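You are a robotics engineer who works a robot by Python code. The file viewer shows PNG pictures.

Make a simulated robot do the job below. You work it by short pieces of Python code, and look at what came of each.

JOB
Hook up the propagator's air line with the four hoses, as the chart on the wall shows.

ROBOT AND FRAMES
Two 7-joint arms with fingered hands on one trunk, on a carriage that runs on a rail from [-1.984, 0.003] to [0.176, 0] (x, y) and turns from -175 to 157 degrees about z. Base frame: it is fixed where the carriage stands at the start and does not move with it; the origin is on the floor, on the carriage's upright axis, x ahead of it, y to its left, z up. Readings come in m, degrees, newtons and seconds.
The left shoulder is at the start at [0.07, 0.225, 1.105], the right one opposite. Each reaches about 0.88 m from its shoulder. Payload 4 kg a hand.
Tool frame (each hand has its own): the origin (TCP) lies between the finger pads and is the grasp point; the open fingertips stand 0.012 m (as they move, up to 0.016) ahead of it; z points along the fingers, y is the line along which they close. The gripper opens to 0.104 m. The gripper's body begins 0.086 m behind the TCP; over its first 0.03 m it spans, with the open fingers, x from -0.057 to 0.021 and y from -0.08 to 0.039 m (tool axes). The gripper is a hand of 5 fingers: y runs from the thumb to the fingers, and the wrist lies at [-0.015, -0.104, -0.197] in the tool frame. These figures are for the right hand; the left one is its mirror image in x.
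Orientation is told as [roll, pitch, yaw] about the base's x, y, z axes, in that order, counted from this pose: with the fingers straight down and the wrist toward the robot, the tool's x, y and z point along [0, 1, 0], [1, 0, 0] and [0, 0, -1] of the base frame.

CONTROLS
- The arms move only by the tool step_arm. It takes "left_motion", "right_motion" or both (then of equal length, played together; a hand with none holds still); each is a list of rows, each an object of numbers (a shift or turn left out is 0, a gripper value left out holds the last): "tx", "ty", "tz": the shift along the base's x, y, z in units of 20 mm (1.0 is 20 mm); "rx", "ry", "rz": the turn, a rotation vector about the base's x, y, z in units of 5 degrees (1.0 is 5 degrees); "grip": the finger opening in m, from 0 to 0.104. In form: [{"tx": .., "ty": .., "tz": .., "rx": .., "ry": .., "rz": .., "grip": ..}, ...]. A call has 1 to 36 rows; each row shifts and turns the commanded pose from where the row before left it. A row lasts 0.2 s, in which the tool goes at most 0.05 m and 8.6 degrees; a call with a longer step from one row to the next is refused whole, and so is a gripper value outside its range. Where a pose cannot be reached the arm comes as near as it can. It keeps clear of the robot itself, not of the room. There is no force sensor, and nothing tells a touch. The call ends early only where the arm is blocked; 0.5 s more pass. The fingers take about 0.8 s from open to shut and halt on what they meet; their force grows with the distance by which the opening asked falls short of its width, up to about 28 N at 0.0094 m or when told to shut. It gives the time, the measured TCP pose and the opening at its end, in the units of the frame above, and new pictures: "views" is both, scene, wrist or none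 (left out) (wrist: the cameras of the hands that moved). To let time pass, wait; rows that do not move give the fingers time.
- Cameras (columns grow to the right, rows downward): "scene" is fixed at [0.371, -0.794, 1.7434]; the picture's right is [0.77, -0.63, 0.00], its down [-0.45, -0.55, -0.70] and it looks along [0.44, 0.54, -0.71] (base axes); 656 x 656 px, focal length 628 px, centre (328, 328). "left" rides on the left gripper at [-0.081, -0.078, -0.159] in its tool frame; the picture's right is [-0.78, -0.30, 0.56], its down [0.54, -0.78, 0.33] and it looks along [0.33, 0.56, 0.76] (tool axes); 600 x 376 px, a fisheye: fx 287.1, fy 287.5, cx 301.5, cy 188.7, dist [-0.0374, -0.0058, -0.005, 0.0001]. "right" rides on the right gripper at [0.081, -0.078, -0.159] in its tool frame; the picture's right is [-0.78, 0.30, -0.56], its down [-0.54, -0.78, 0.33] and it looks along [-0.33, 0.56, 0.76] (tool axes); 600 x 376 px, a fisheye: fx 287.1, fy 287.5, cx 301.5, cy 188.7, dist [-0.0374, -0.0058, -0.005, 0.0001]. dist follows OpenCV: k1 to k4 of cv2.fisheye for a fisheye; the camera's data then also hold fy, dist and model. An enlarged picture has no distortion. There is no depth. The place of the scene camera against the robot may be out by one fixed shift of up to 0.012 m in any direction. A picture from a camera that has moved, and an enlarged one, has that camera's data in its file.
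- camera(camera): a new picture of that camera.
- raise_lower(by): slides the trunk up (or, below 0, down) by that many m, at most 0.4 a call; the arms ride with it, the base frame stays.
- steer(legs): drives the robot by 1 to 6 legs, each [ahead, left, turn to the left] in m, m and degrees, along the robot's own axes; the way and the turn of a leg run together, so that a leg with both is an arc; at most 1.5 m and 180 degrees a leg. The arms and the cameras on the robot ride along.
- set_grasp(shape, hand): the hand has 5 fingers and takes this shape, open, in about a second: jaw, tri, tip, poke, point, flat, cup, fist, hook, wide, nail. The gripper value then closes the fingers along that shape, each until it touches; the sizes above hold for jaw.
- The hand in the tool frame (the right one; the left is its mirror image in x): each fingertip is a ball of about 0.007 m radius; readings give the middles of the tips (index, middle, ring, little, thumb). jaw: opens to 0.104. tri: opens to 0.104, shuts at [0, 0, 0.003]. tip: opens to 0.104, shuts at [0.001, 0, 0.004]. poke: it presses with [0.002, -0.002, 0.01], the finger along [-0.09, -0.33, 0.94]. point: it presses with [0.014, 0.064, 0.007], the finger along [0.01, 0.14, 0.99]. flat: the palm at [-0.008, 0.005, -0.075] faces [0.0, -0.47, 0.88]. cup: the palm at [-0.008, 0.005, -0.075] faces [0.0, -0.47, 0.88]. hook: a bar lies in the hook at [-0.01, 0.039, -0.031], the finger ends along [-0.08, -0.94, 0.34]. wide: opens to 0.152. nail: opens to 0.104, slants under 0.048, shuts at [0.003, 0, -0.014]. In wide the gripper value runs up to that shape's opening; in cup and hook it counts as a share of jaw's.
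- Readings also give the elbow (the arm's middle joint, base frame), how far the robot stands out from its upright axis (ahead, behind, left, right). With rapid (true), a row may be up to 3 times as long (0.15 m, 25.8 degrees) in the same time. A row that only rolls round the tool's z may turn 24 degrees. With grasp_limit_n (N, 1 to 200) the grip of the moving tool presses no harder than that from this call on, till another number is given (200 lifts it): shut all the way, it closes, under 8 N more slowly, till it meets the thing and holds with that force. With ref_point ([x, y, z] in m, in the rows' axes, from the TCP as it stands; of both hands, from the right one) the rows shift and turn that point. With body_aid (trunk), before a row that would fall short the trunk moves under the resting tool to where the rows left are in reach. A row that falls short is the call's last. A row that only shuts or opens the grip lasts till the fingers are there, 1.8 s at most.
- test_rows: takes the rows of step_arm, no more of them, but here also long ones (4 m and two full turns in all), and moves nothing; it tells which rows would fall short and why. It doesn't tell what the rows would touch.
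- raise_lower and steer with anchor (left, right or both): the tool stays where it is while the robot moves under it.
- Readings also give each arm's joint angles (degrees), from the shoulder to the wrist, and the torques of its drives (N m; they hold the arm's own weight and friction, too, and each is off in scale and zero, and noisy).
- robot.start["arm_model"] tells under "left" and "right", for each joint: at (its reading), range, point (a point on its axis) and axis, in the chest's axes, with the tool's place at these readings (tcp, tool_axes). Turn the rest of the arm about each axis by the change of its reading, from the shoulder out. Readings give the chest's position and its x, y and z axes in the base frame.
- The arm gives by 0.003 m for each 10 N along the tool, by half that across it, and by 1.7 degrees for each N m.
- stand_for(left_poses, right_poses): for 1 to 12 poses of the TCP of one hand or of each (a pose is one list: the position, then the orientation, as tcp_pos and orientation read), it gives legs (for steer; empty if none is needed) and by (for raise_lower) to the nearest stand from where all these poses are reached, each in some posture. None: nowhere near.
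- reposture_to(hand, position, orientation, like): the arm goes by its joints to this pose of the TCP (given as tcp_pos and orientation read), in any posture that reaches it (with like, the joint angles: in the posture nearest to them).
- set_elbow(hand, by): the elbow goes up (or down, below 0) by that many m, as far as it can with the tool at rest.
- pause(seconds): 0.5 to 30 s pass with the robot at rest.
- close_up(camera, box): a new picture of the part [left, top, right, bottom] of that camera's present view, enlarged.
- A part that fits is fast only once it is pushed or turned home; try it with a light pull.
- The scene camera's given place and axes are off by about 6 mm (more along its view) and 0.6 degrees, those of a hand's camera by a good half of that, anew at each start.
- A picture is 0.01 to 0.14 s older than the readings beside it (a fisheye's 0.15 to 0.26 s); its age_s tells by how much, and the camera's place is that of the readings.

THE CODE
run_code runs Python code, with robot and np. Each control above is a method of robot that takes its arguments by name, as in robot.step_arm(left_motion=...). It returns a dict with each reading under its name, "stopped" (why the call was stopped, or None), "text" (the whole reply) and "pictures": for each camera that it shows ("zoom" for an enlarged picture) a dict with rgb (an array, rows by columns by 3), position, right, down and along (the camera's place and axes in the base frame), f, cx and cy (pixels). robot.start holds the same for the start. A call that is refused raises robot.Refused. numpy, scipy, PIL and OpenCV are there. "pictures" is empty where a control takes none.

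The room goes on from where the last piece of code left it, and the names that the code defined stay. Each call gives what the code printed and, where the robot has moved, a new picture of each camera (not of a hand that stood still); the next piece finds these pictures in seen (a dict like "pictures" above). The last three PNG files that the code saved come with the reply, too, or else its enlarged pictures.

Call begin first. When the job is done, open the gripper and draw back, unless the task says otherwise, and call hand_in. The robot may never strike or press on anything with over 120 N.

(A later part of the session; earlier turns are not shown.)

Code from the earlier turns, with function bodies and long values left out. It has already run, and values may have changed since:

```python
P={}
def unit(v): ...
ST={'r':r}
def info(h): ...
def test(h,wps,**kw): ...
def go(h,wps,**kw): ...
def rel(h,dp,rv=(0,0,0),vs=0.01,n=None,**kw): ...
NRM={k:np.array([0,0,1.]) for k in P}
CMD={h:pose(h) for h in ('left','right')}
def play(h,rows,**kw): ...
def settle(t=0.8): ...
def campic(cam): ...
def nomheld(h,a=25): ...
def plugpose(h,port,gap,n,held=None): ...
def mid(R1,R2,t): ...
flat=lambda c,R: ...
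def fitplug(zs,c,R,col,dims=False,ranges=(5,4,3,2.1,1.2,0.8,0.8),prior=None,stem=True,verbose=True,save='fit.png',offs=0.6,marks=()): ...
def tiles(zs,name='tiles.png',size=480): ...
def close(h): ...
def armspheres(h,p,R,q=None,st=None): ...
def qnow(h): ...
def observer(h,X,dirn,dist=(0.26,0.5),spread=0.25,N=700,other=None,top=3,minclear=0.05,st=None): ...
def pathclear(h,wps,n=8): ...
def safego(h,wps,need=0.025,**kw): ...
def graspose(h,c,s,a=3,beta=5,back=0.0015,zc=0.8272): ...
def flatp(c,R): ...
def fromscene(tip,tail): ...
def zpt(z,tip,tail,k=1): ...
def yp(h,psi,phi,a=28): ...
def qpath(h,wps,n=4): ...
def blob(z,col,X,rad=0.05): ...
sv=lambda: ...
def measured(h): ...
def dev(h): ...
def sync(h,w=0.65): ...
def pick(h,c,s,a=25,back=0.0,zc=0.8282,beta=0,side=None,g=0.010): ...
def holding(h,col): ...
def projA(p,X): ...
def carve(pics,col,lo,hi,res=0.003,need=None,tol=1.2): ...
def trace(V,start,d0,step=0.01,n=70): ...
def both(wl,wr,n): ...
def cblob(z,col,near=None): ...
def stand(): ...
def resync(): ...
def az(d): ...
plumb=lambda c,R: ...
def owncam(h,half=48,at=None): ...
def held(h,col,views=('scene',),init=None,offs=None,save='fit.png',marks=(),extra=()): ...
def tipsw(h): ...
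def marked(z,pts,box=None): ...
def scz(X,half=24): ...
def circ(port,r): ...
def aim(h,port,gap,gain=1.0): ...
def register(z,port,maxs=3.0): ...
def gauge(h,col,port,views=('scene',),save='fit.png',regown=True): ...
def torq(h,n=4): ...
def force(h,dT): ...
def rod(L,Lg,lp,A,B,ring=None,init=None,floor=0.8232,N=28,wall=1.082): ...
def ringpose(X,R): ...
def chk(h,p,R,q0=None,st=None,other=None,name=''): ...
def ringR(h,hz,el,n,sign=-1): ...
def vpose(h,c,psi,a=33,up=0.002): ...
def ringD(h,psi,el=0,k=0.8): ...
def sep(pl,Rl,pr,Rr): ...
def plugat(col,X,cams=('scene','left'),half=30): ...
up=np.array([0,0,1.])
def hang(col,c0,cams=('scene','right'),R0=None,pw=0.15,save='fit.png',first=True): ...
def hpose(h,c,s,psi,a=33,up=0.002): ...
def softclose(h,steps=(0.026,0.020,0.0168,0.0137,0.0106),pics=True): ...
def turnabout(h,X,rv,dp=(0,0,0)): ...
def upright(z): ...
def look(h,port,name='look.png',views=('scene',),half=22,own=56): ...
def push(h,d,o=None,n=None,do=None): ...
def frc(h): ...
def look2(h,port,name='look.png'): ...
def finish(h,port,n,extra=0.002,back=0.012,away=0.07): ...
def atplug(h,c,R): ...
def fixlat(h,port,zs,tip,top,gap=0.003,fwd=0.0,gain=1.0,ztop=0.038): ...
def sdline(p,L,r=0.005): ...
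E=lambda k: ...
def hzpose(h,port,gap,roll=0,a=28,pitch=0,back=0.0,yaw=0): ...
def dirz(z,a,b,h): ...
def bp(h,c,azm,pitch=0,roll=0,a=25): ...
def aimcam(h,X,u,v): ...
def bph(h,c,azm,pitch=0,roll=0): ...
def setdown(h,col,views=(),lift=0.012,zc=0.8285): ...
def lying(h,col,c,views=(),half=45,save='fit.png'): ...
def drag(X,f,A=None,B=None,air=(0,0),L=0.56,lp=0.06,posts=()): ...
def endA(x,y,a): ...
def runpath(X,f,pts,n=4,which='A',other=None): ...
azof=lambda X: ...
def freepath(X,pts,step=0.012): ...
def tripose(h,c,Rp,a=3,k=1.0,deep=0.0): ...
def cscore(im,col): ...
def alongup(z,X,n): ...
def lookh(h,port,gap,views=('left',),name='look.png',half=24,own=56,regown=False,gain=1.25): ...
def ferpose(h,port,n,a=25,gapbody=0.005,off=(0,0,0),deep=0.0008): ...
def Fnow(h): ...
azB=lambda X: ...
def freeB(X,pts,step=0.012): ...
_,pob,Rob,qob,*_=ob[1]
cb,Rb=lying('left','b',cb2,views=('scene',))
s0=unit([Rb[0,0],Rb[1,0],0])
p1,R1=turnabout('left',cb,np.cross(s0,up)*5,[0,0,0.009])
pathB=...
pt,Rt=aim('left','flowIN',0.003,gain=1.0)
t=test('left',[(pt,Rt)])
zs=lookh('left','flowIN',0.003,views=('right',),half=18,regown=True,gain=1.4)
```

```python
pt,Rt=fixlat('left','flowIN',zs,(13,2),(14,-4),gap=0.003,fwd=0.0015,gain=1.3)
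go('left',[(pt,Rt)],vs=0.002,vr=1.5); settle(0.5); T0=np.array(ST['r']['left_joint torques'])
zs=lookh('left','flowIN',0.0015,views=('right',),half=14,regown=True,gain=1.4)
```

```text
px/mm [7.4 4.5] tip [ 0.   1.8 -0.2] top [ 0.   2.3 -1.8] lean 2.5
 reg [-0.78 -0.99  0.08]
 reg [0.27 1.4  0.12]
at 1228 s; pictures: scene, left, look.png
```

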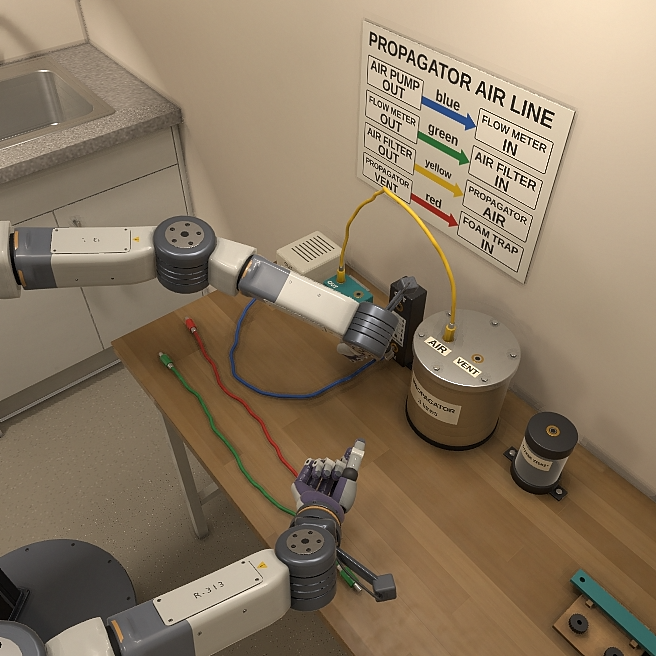

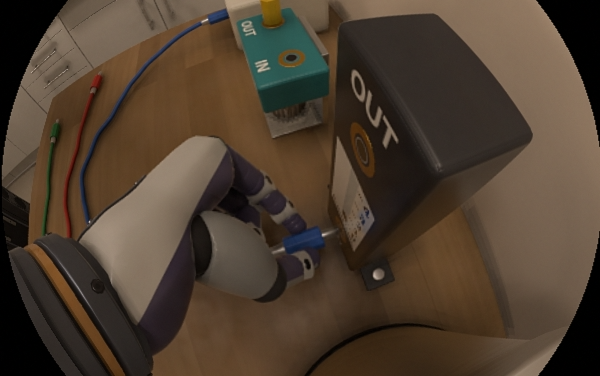

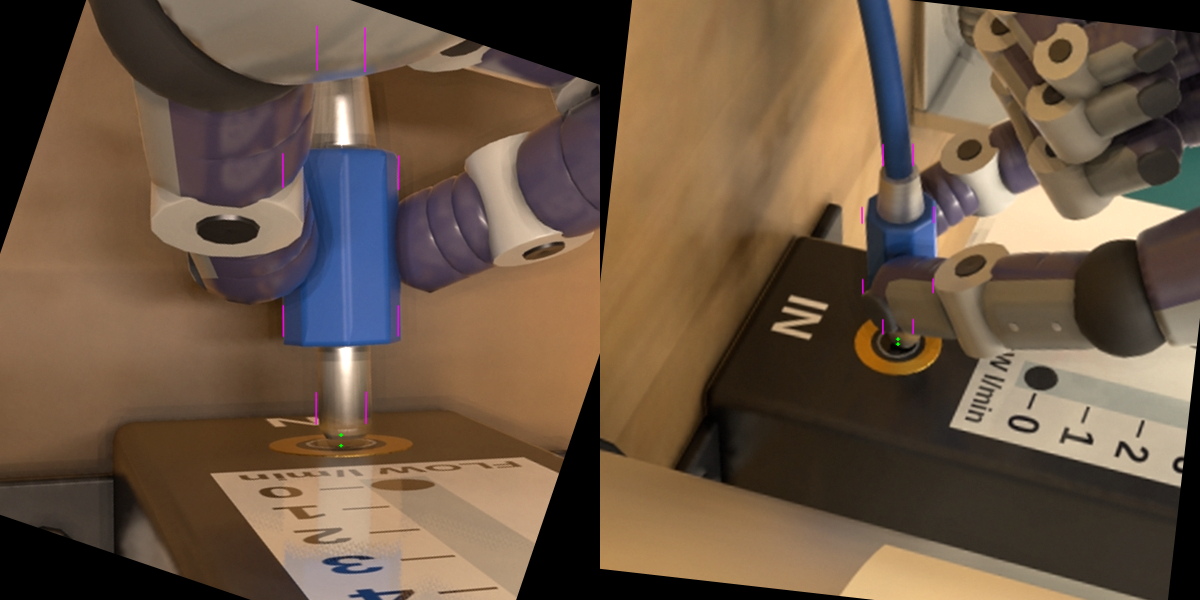

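```python
rel('left',[0.0003,0,-0.0012],n=2); push('left',[0.0045,0,0],n=3); push('left',[0.004,0,0.0008],n=3); settle(0.5); Fnow('left'); dev('left')
zs=lookh('left','flowIN',-0.007,views=('right',),half=14,regown=True,gain=1.4)
```

```text
F [ 1.8 -1.1  1. ]
left dev [-0.4  0.7  0.9] [-0.17  0.01  0.07]
 reg [-0.93 -0.31  0.06]
 reg [0.27 1.28 0.09]
at 1232 s; pictures: scene, left, look.png
```

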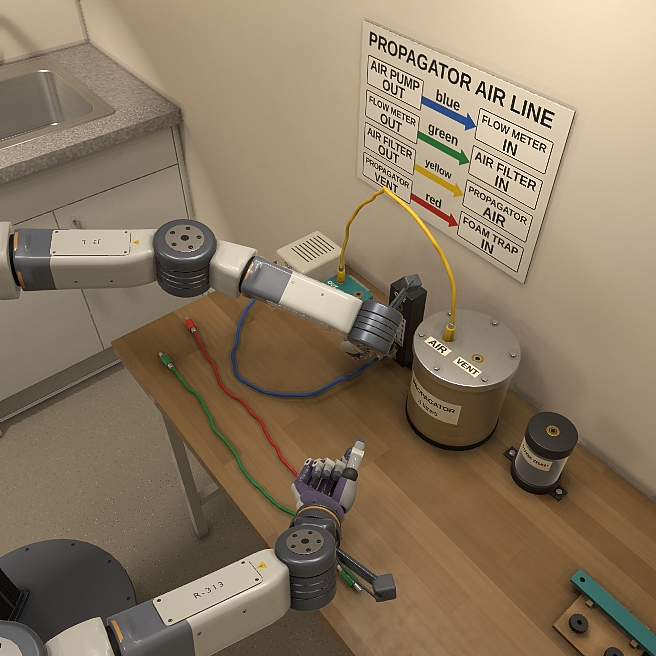

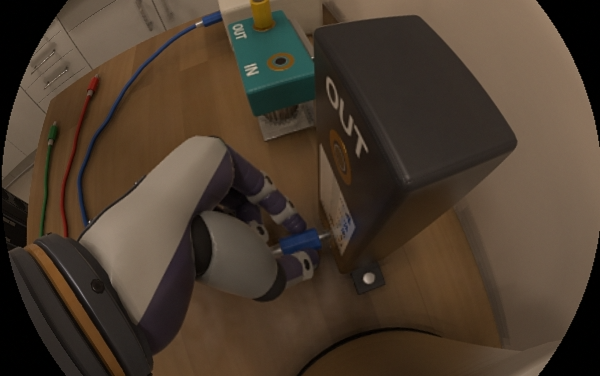

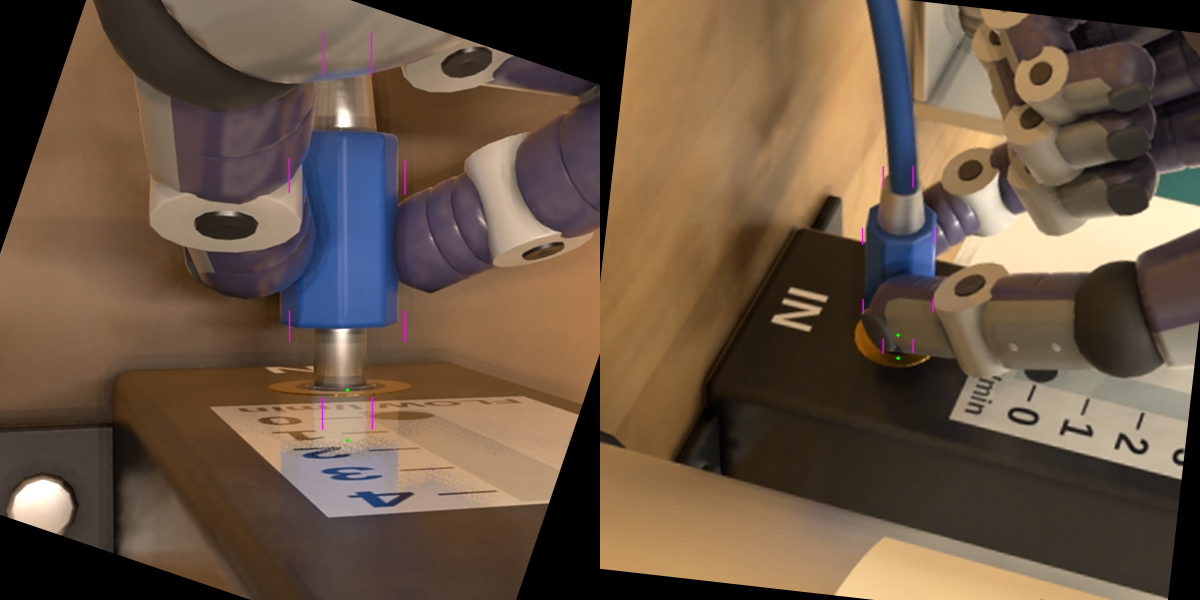

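```python
play('left',[{'grip':0.0068},{},{}]); push('left',[0.0045,0,-0.0005],n=3); settle(0.5); Fnow('left'); dev('left'); print(ST['r']['left_opening'])
zs=lookh('left','flowIN',-0.008,views=('right',),half=14,regown=False,gain=1.4)
```

```text
F [ 4.  -1.3  0.4]
left dev [-2.1 -0.3  1.1] [-0.16  0.04  0.11]
0.0105
 reg [ 2.18 -0.75  0.08]
at 1235 s; pictures: scene, look.png
```

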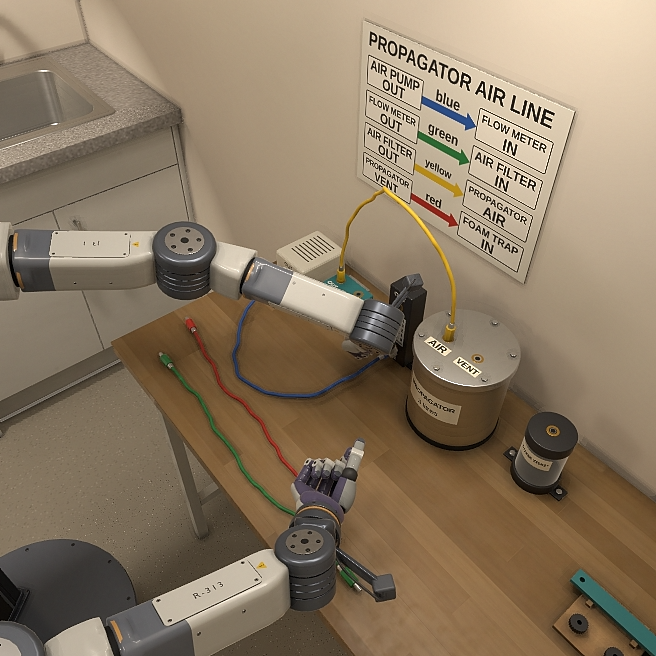

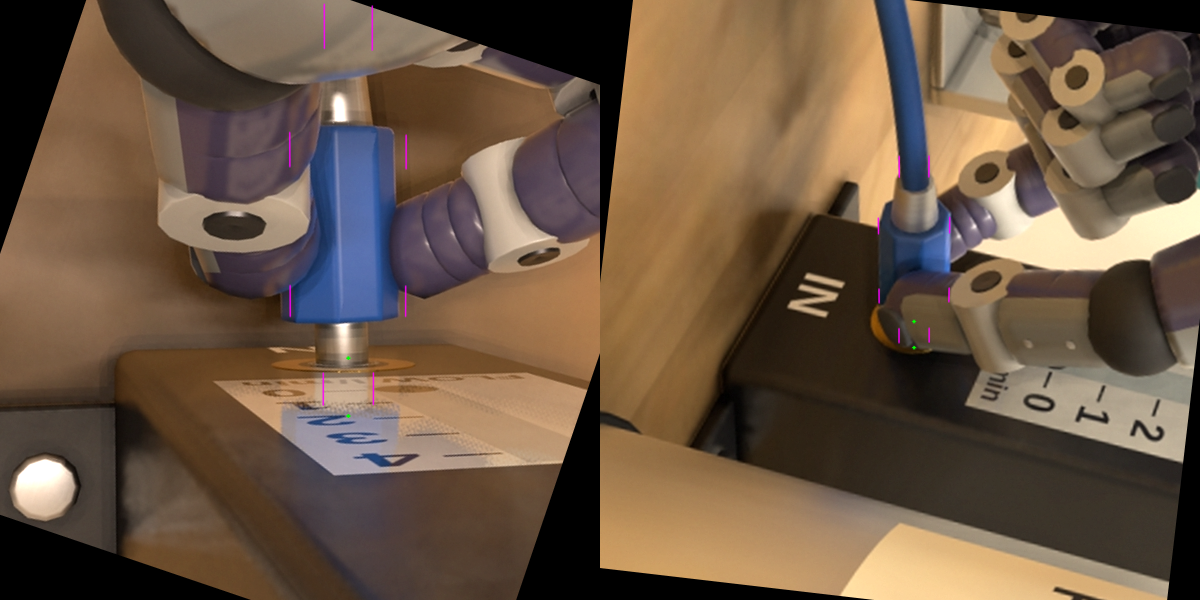

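```python
def toferrule(h,port,gapbody,off=(0,0,0),deep=0.0008):
    p,R=CMD[h]; s=-NRM[port]; nn=unit(R[:,2]-s*(R[:,2]@s)); pin=np.array([0.0005*(1 if h=='right' else -1),0,0.0035])
    return P[port]-s*(gapbody+0.025+0.0072)+np.array(off)+nn*deep-R@pin,R,nn
push('left',[-0.002,0,0]); play('left',[{'grip':0.012},{},{'grip':0.017},{},{},{'grip':0.024},{},{}]); settle(0.6); sync('left')
pf,Rf,nn=toferrule('left','flowIN',0.0057,off=(0,0,-0.0005)); print((pf-CMD['left'][0])*1000)
go('left',[(pf,Rf)],vs=0.005); settle(0.6); dev('left')
zs=lookh('left','flowIN',-0.008,views=('right',),half=14,regown=True,gain=1.4)
```

```text
left sync [-0.3  0.7  0.5] [-0.13 -0.01  0.06]
[-20.1265   0.4818  -3.4345]
left dev [ 0.8 -0.3 -1.3] [-0.08  0.04 -0.01]
 reg [ 0.13 -1.5   0.11]
 reg [ 0.72 -0.64  0.1 ]
at 1241 s; pictures: scene, left, look.png
```

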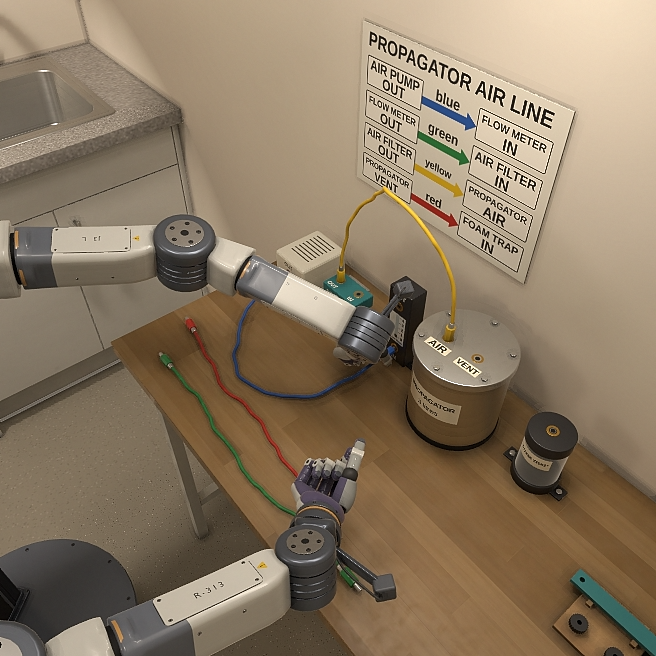

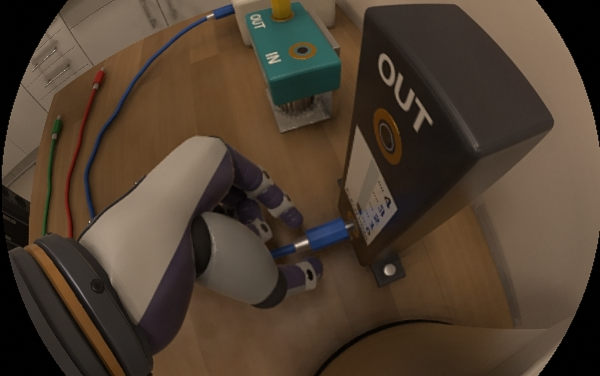

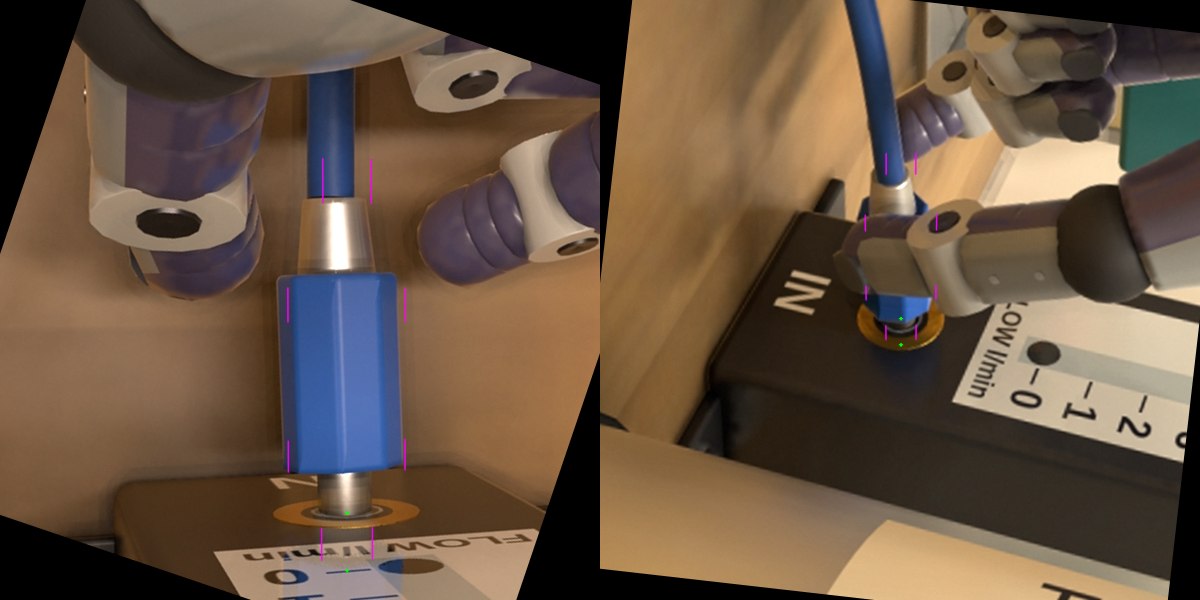

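```python
rel('left',[-0.0015,0,0],n=2)
softclose('left',(0.0165,0.012,0.008,0.004,0.0005),pics=False); T0=torq('left',2)
push('left',[0.003,0.0008,0.0025],n=3); settle(0.5); Fnow('left')
zs=lookh('left','flowIN',-0.009,views=('right',),half=14,regown=True,gain=1.4)
```

```text
0.0165 0.0155 [-0.0011, 0.0147, 0.0054] [0.0001, -0.0165, 0.0028]
0.012 0.0115 [0.0, 0.0133, 0.0046] [-0.0003, -0.0133, 0.0034]
0.008 0.0091 [-0.001, 0.0112, 0.0042] [-0.0006, -0.0116, 0.0033]
0.004 0.0063 [-0.0006, 0.0083, 0.0036] [-0.0002, -0.0096, 0.002]
0.0005 0.004 [-0.0004, 0.008, 0.0038] [-0.0003, -0.0093, 0.0024]
F [ 3.4 -0.5  0.8]
 reg [0.3  1.19 0.1 ]
 reg [-0.41  1.74  0.12]
at 1253 s; pictures: scene, left, look.png
```

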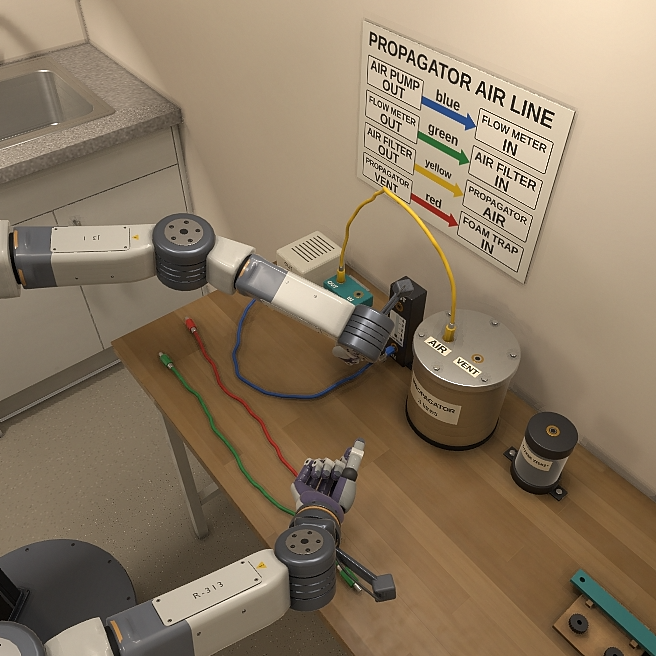

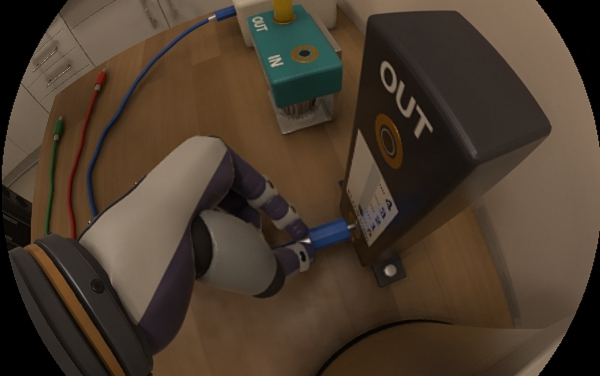

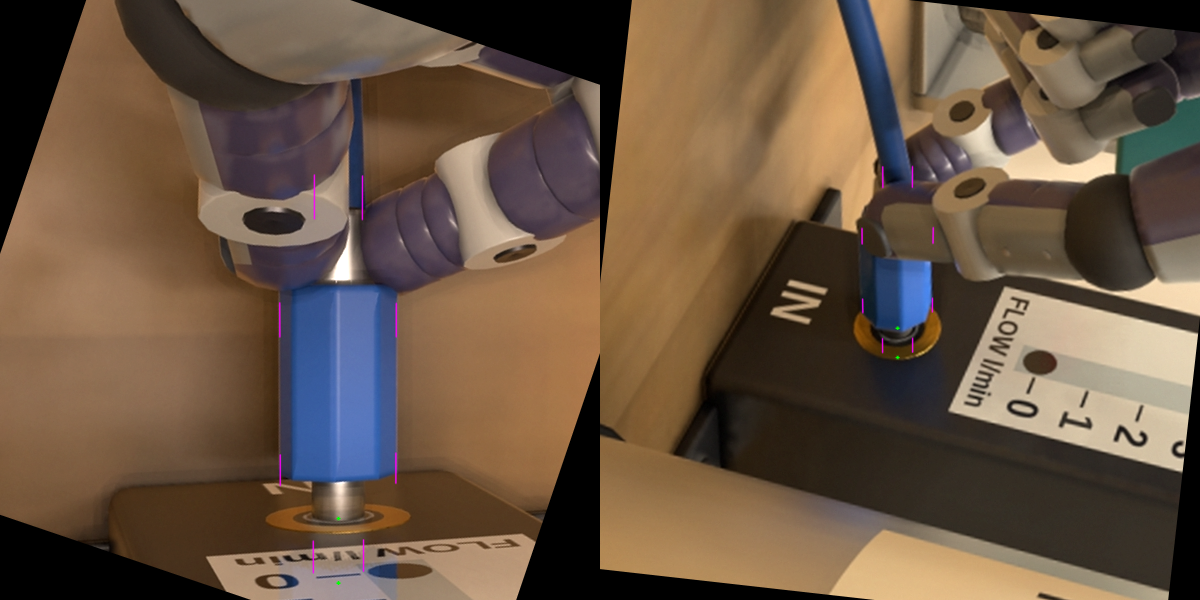

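```python
push('left',[0.006,0,0.0006],n=4); settle(0.5); Fnow('left'); dev('left')
zs=lookh('left','flowIN',-0.011,views=('right',),half=14,regown=False,gain=1.4,name='look0.png')
push('left',[0.004,0,0],n=3); settle(0.5); Fnow('left'); dev('left')
zs=lookh('left','flowIN',-0.0135,views=('right',),half=14,regown=False,gain=1.4)
```

```text
F [ 8.2 -2.9 -1.4]
left dev [-3.7  1.   2.1] [-0.04  0.14  0.28]
 reg [-0.07 -1.08  0.11]
F [17.3 -5.4 -2.5]
left dev [-7.6  0.   1.7] [0.01 0.52 0.29]
 reg [0.38 0.05 0.11]
at 1257 s; pictures: scene, left, look0.png, look.png
```

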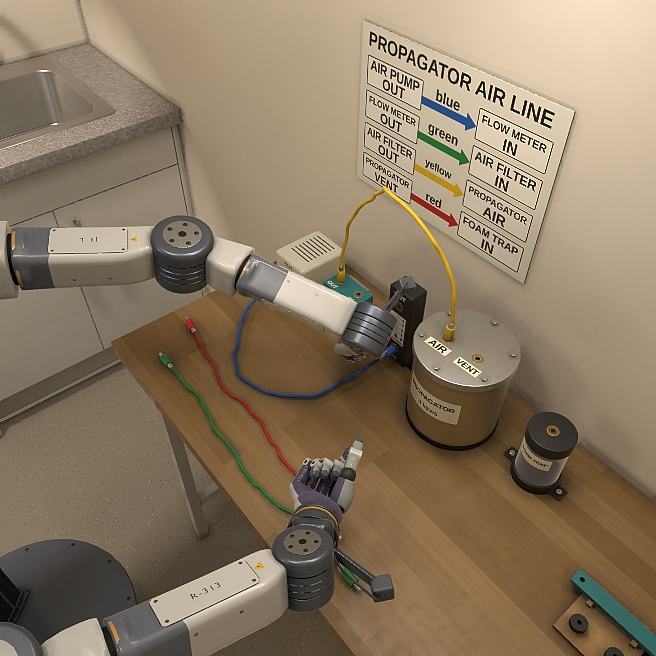

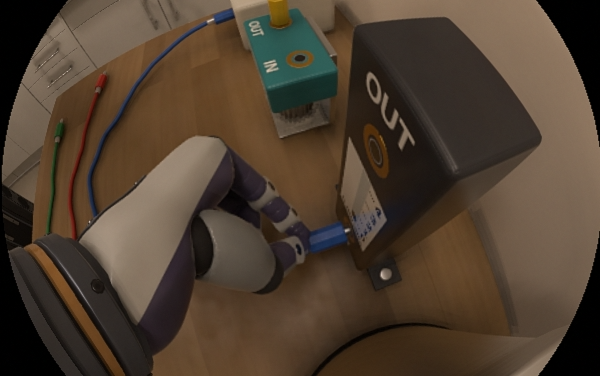

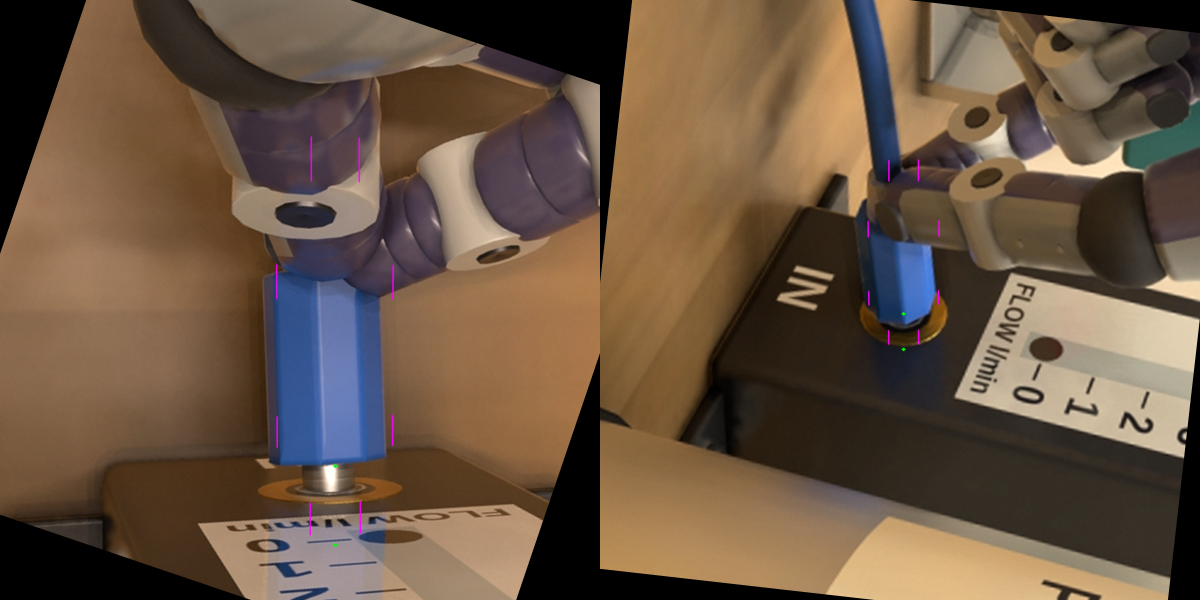

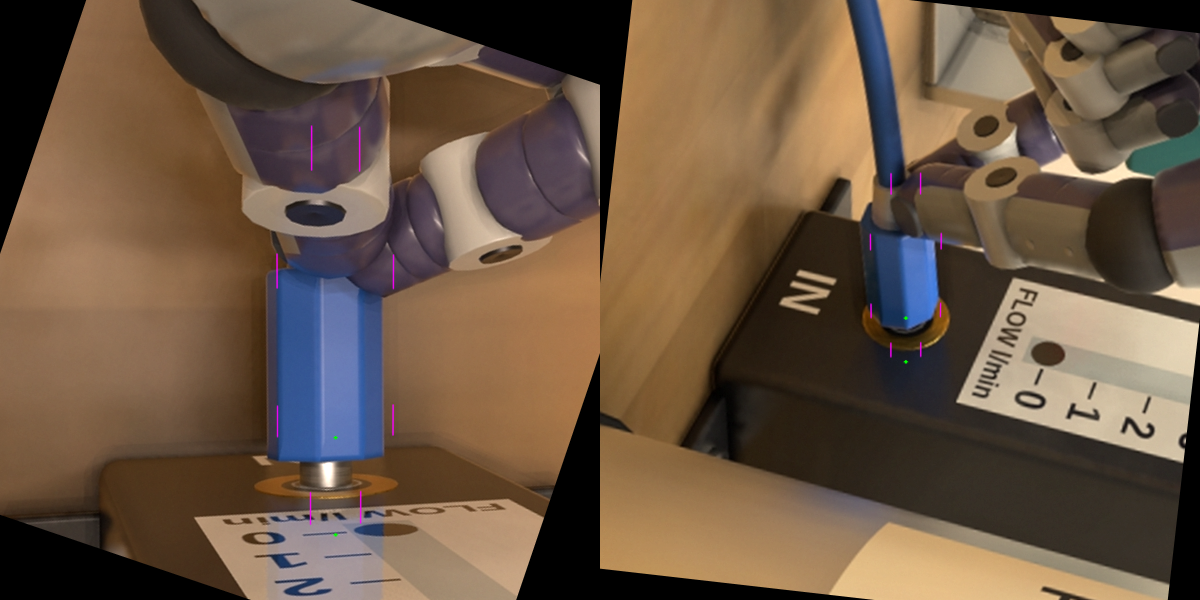

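```python
push('left',[-0.009,0,0],n=4); play('left',[{'grip':0.008},{},{'grip':0.016},{},{},{'grip':0.022},{},{}]); settle(0.6); sync('left')
pf,Rf,nn=toferrule('left','flowIN',0.0042,off=(0,-0.0003,-0.0012),deep=0.002); print((pf-CMD['left'][0])*1000)
go('left',[(pf,Rf)],vs=0.003); settle(0.6); dev('left')
zs=lookh('left','flowIN',-0.0105,views=('right',),half=14,regown=True,gain=1.4,name='look0.png')
softclose('left',(0.0165,0.012,0.008,0.0045,0.0015),pics=False); T0=torq('left',2)
zs=lookh('left','flowIN',-0.0105,views=('right',),half=14,regown=True,gain=1.4)
```

```text
left sync [ 1.  0. -0.] [-0.04 -0.11  0.04]
[-1.6477 -1.3595 -4.9705]
left dev [0.8 0.1 0.2] [-0.04  0.02 -0.03]
 reg [ 0.24 -1.51  0.11]
 reg [0.94 0.38 0.1 ]
0.0165 0.0124 [0.0003, 0.0149, 0.0032] [0.0004, -0.0144, 0.0032]
0.012 0.0126 [-0.0008, 0.0133, 0.0043] [0.0004, -0.0144, 0.0032]
0.008 0.0087 [-0.0016, 0.0103, 0.0039] [0.0001, -0.0107, 0.0016]
0.0045 0.0069 [-0.0015, 0.0081, 0.0045] [0.0, -0.0098, 0.0019]
0.0015 0.004 [-0.0015, 0.0081, 0.0045] [0.0, -0.0086, 0.0024]
 reg [ 0.11 -1.11  0.11]
 reg [0.83 0.49 0.12]
at 1272 s; pictures: scene, left, look0.png, look.png
```

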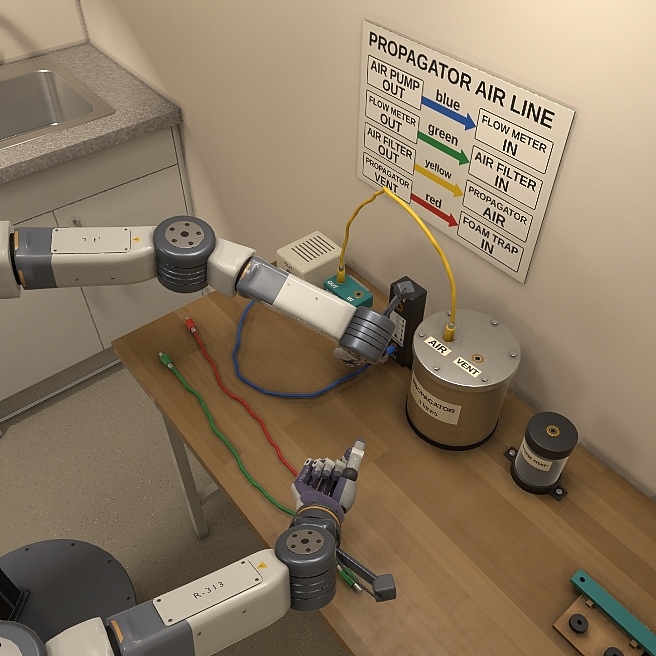

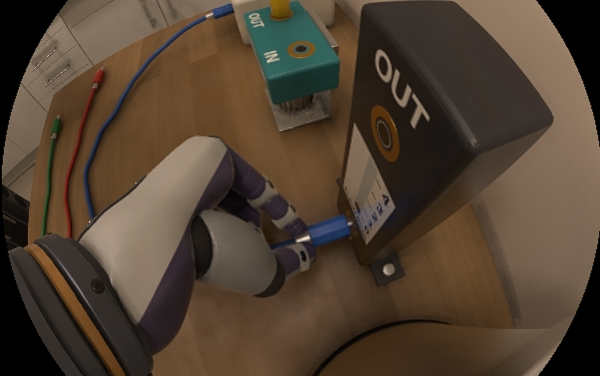

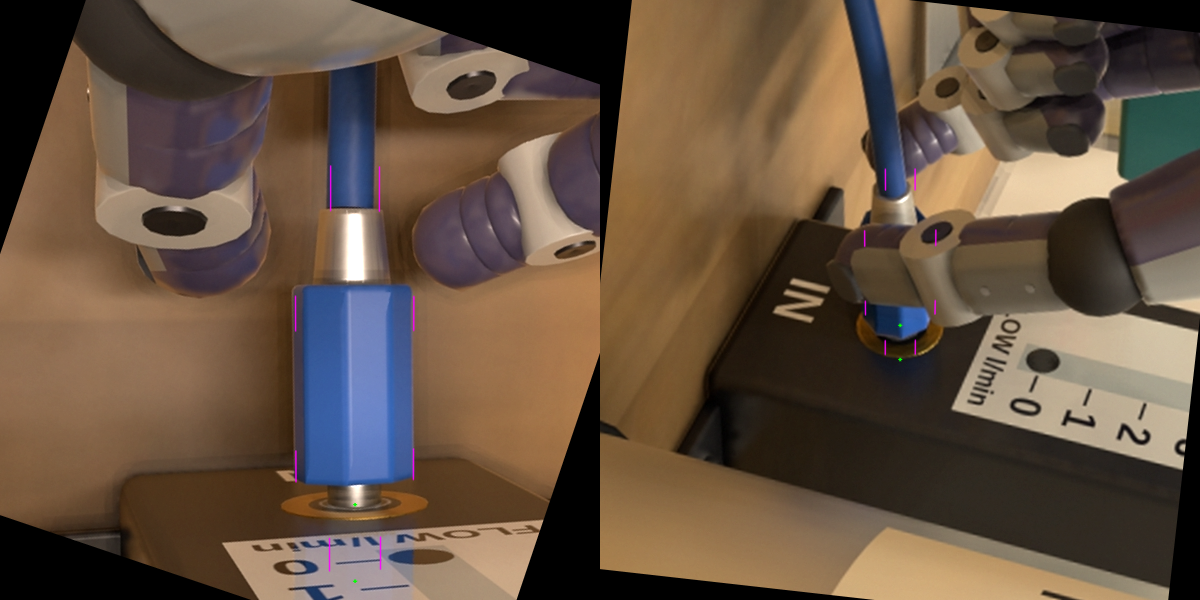

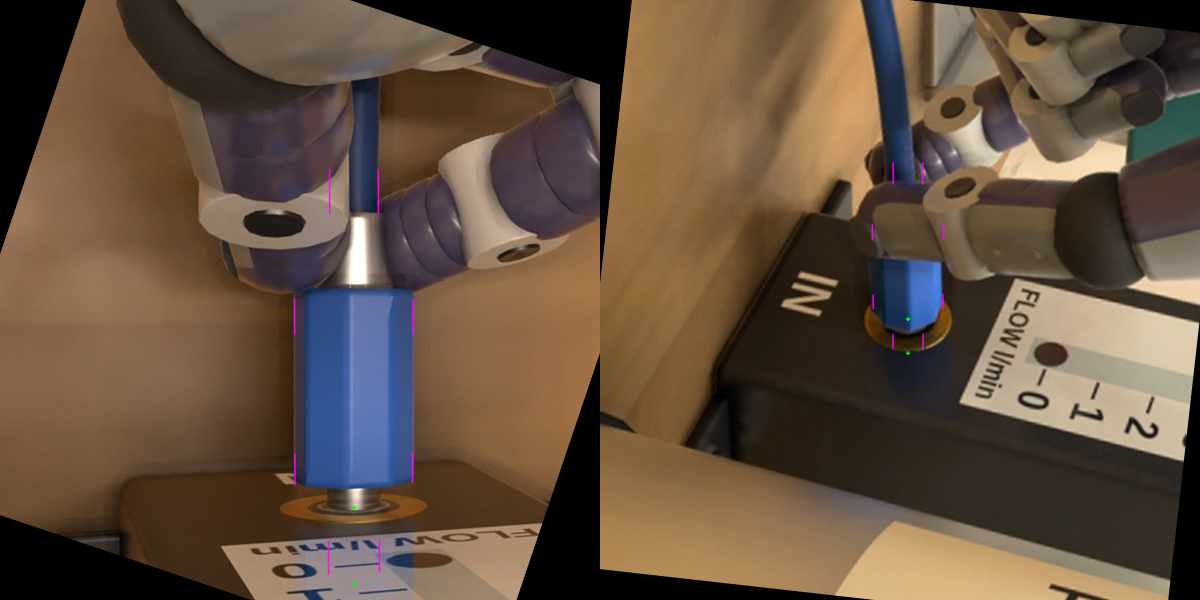

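```python
push('left',[0.007,0.0004,0.0],n=4); settle(0.5); Fnow('left'); dev('left')
zs=lookh('left','flowIN',-0.0135,views=('right',),half=14,regown=False,gain=1.4)
```

```text
F [ 9.  -1.9 -0.4]
left dev [-4.5 -0.8 -0.5] [-0.    0.29  0.19]
 reg [ 0.5  -1.08  0.12]
at 1274 s; pictures: scene, look.png
```

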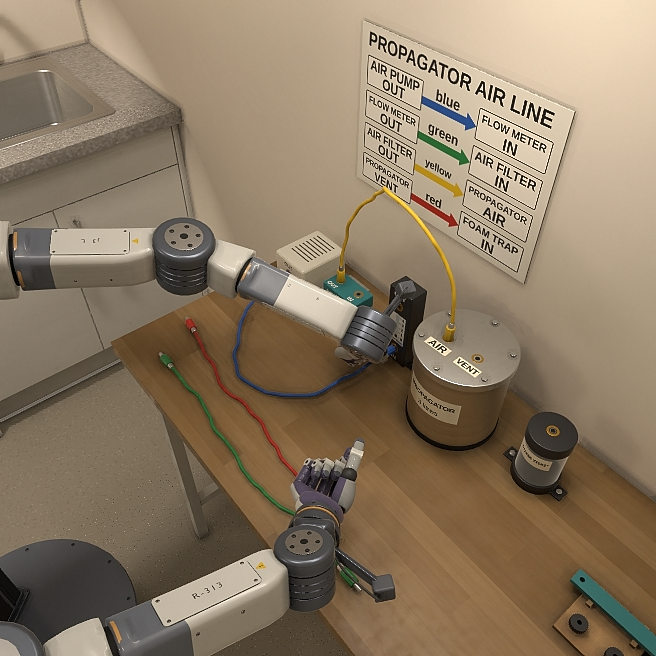

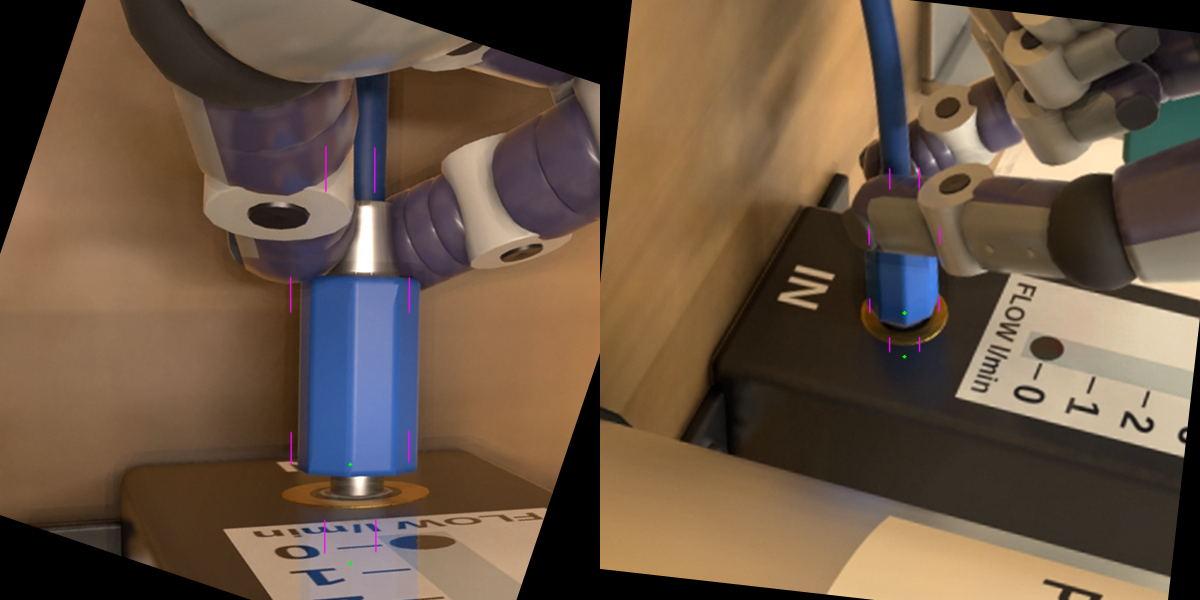

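```python
push('left',[0.003,-0.0003,0.0006],n=2); settle(0.5); Fnow('left'); dev('left')
zs=lookh('left','flowIN',-0.0135,views=('right',),half=14,regown=False,gain=1.4)
```

```text
F [10.1 -2.4  0.9]
left dev [-5.1 -1.1  0.5] [0.02 0.43 0.24]
 reg [ 0.5  -0.97  0.11]
at 1275 s; pictures: scene, left, look.png
```

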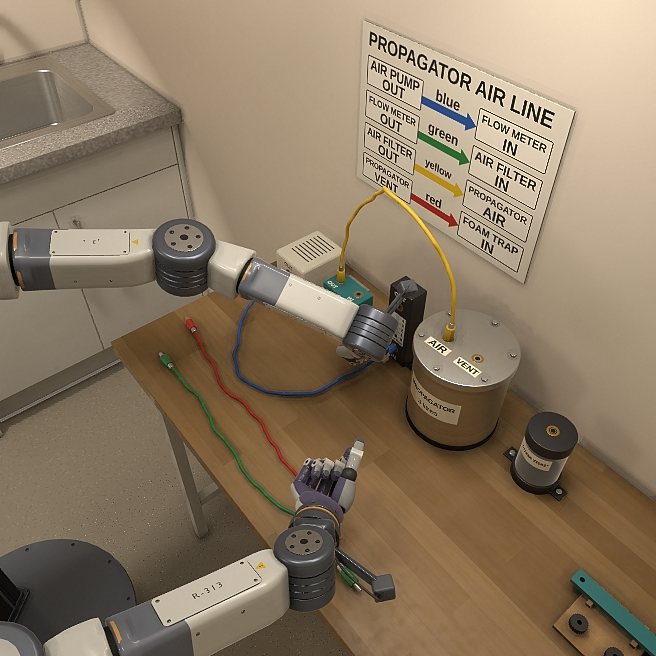

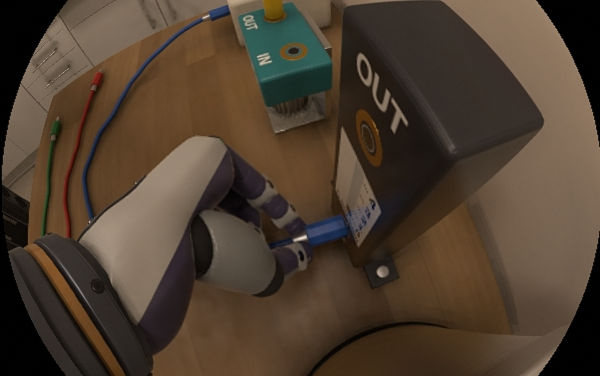

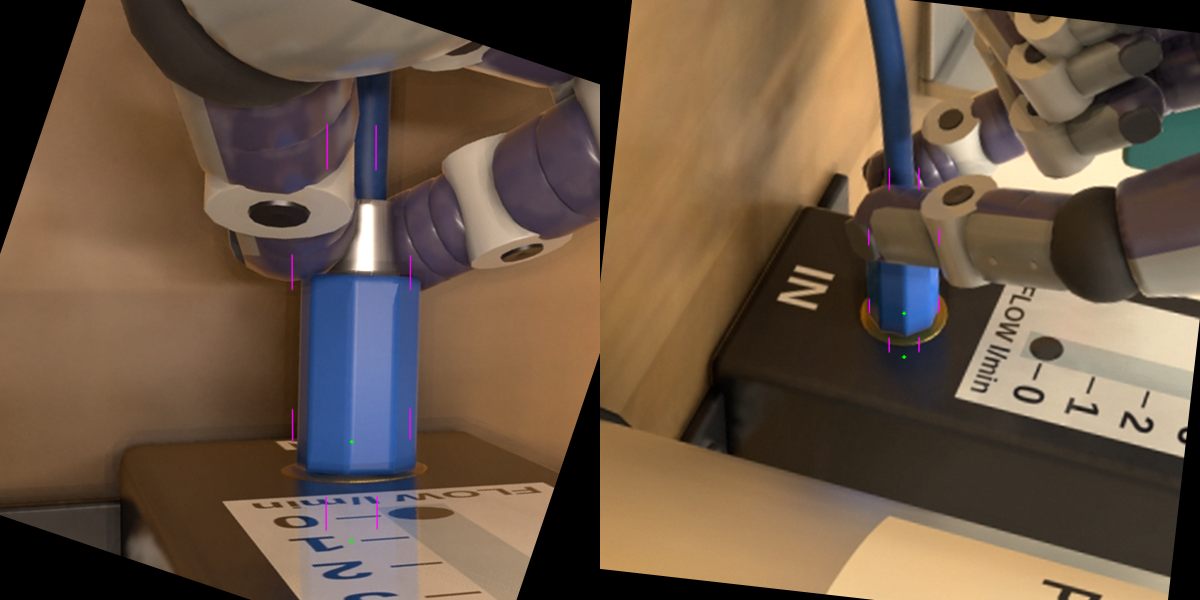

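```python
push('left',[0.001,0,0]); settle(0.5); push('left',[-0.0115,0,0],n=5); settle(0.5); Fnow('left'); z1=owncam('left',56)
push('left',[0.003,0,0]); play('left',[{'grip':0.008},{},{'grip':0.016},{},{'grip':0.028},{},{}]); settle(0.8); z2=owncam('left',56)
p,R=CMD['left']; assert safego('left',[(p-nn*0.03+[-0.008,0,0],R),(p+[-0.08,0.05,0.11],R)],vs=0.012,need=0.005); settle(0.6); sync('left')
tiles([z1,z2,scz(P['flowIN']+[-0.012,0,0],22)],size=500)
```

```text
F [-7.   1.7 -0.5]
path ((0.021, 'tcp', 'flow'), 0.102, 0.0) reach
left sync [-0.9 -0.2 -0.1] [-0.07  0.03  0.  ]
at 1287 s; pictures: scene, left, tiles.png
```

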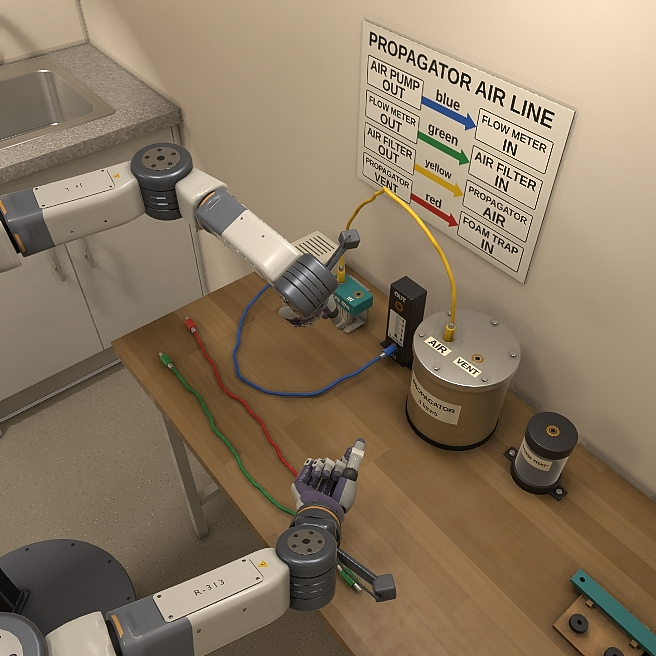

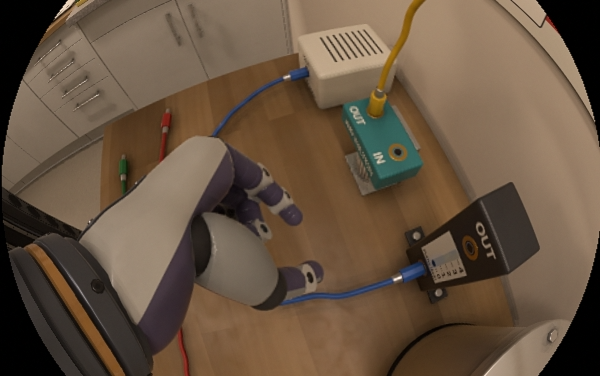

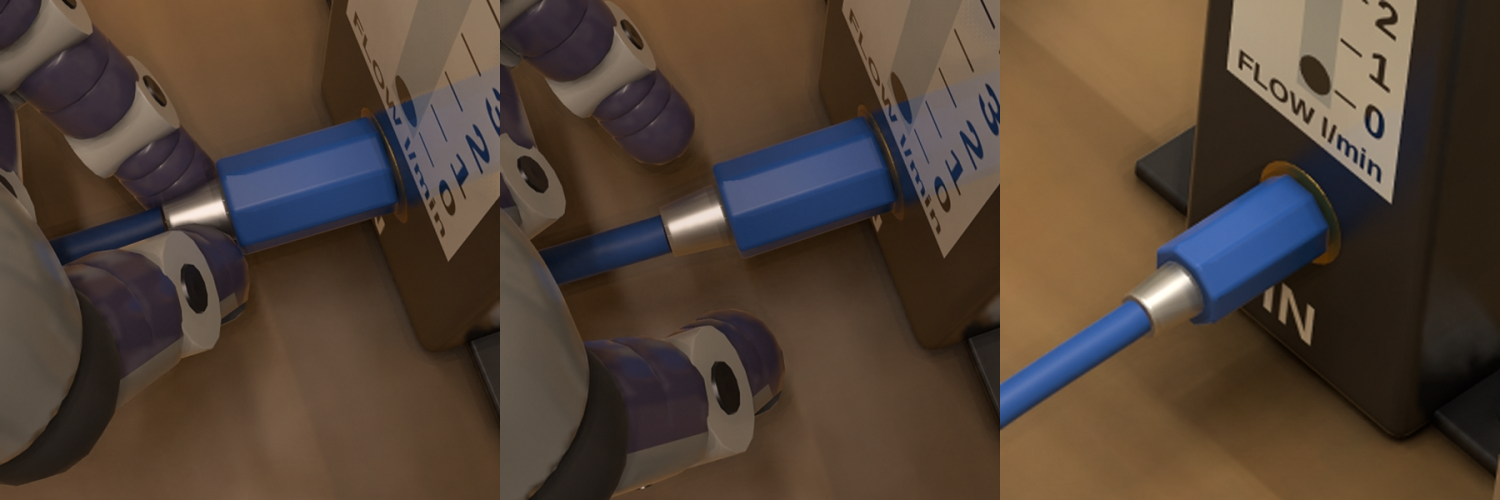

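```python
import inspect, time
names=[n for n,v in globals().items() if inspect.isfunction(v)]
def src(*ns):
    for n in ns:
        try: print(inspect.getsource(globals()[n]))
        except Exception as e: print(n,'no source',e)
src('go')
info('left');info('right');print(stand())
p=campic('scene')
from PIL import Image
Image.fromarray(p['rgb']).resize((1000,1000),Image.LANCZOS).save('scene.png')
```

```text
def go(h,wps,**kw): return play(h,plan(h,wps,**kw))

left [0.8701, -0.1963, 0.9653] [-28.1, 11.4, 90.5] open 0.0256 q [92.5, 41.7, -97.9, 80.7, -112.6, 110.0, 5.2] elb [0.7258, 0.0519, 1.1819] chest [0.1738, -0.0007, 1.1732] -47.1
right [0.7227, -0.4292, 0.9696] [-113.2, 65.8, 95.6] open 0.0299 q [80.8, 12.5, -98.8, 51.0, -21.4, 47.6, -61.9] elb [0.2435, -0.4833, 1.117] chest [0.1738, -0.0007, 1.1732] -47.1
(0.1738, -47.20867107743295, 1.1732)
at 1287 s; pictures: scene.png
```

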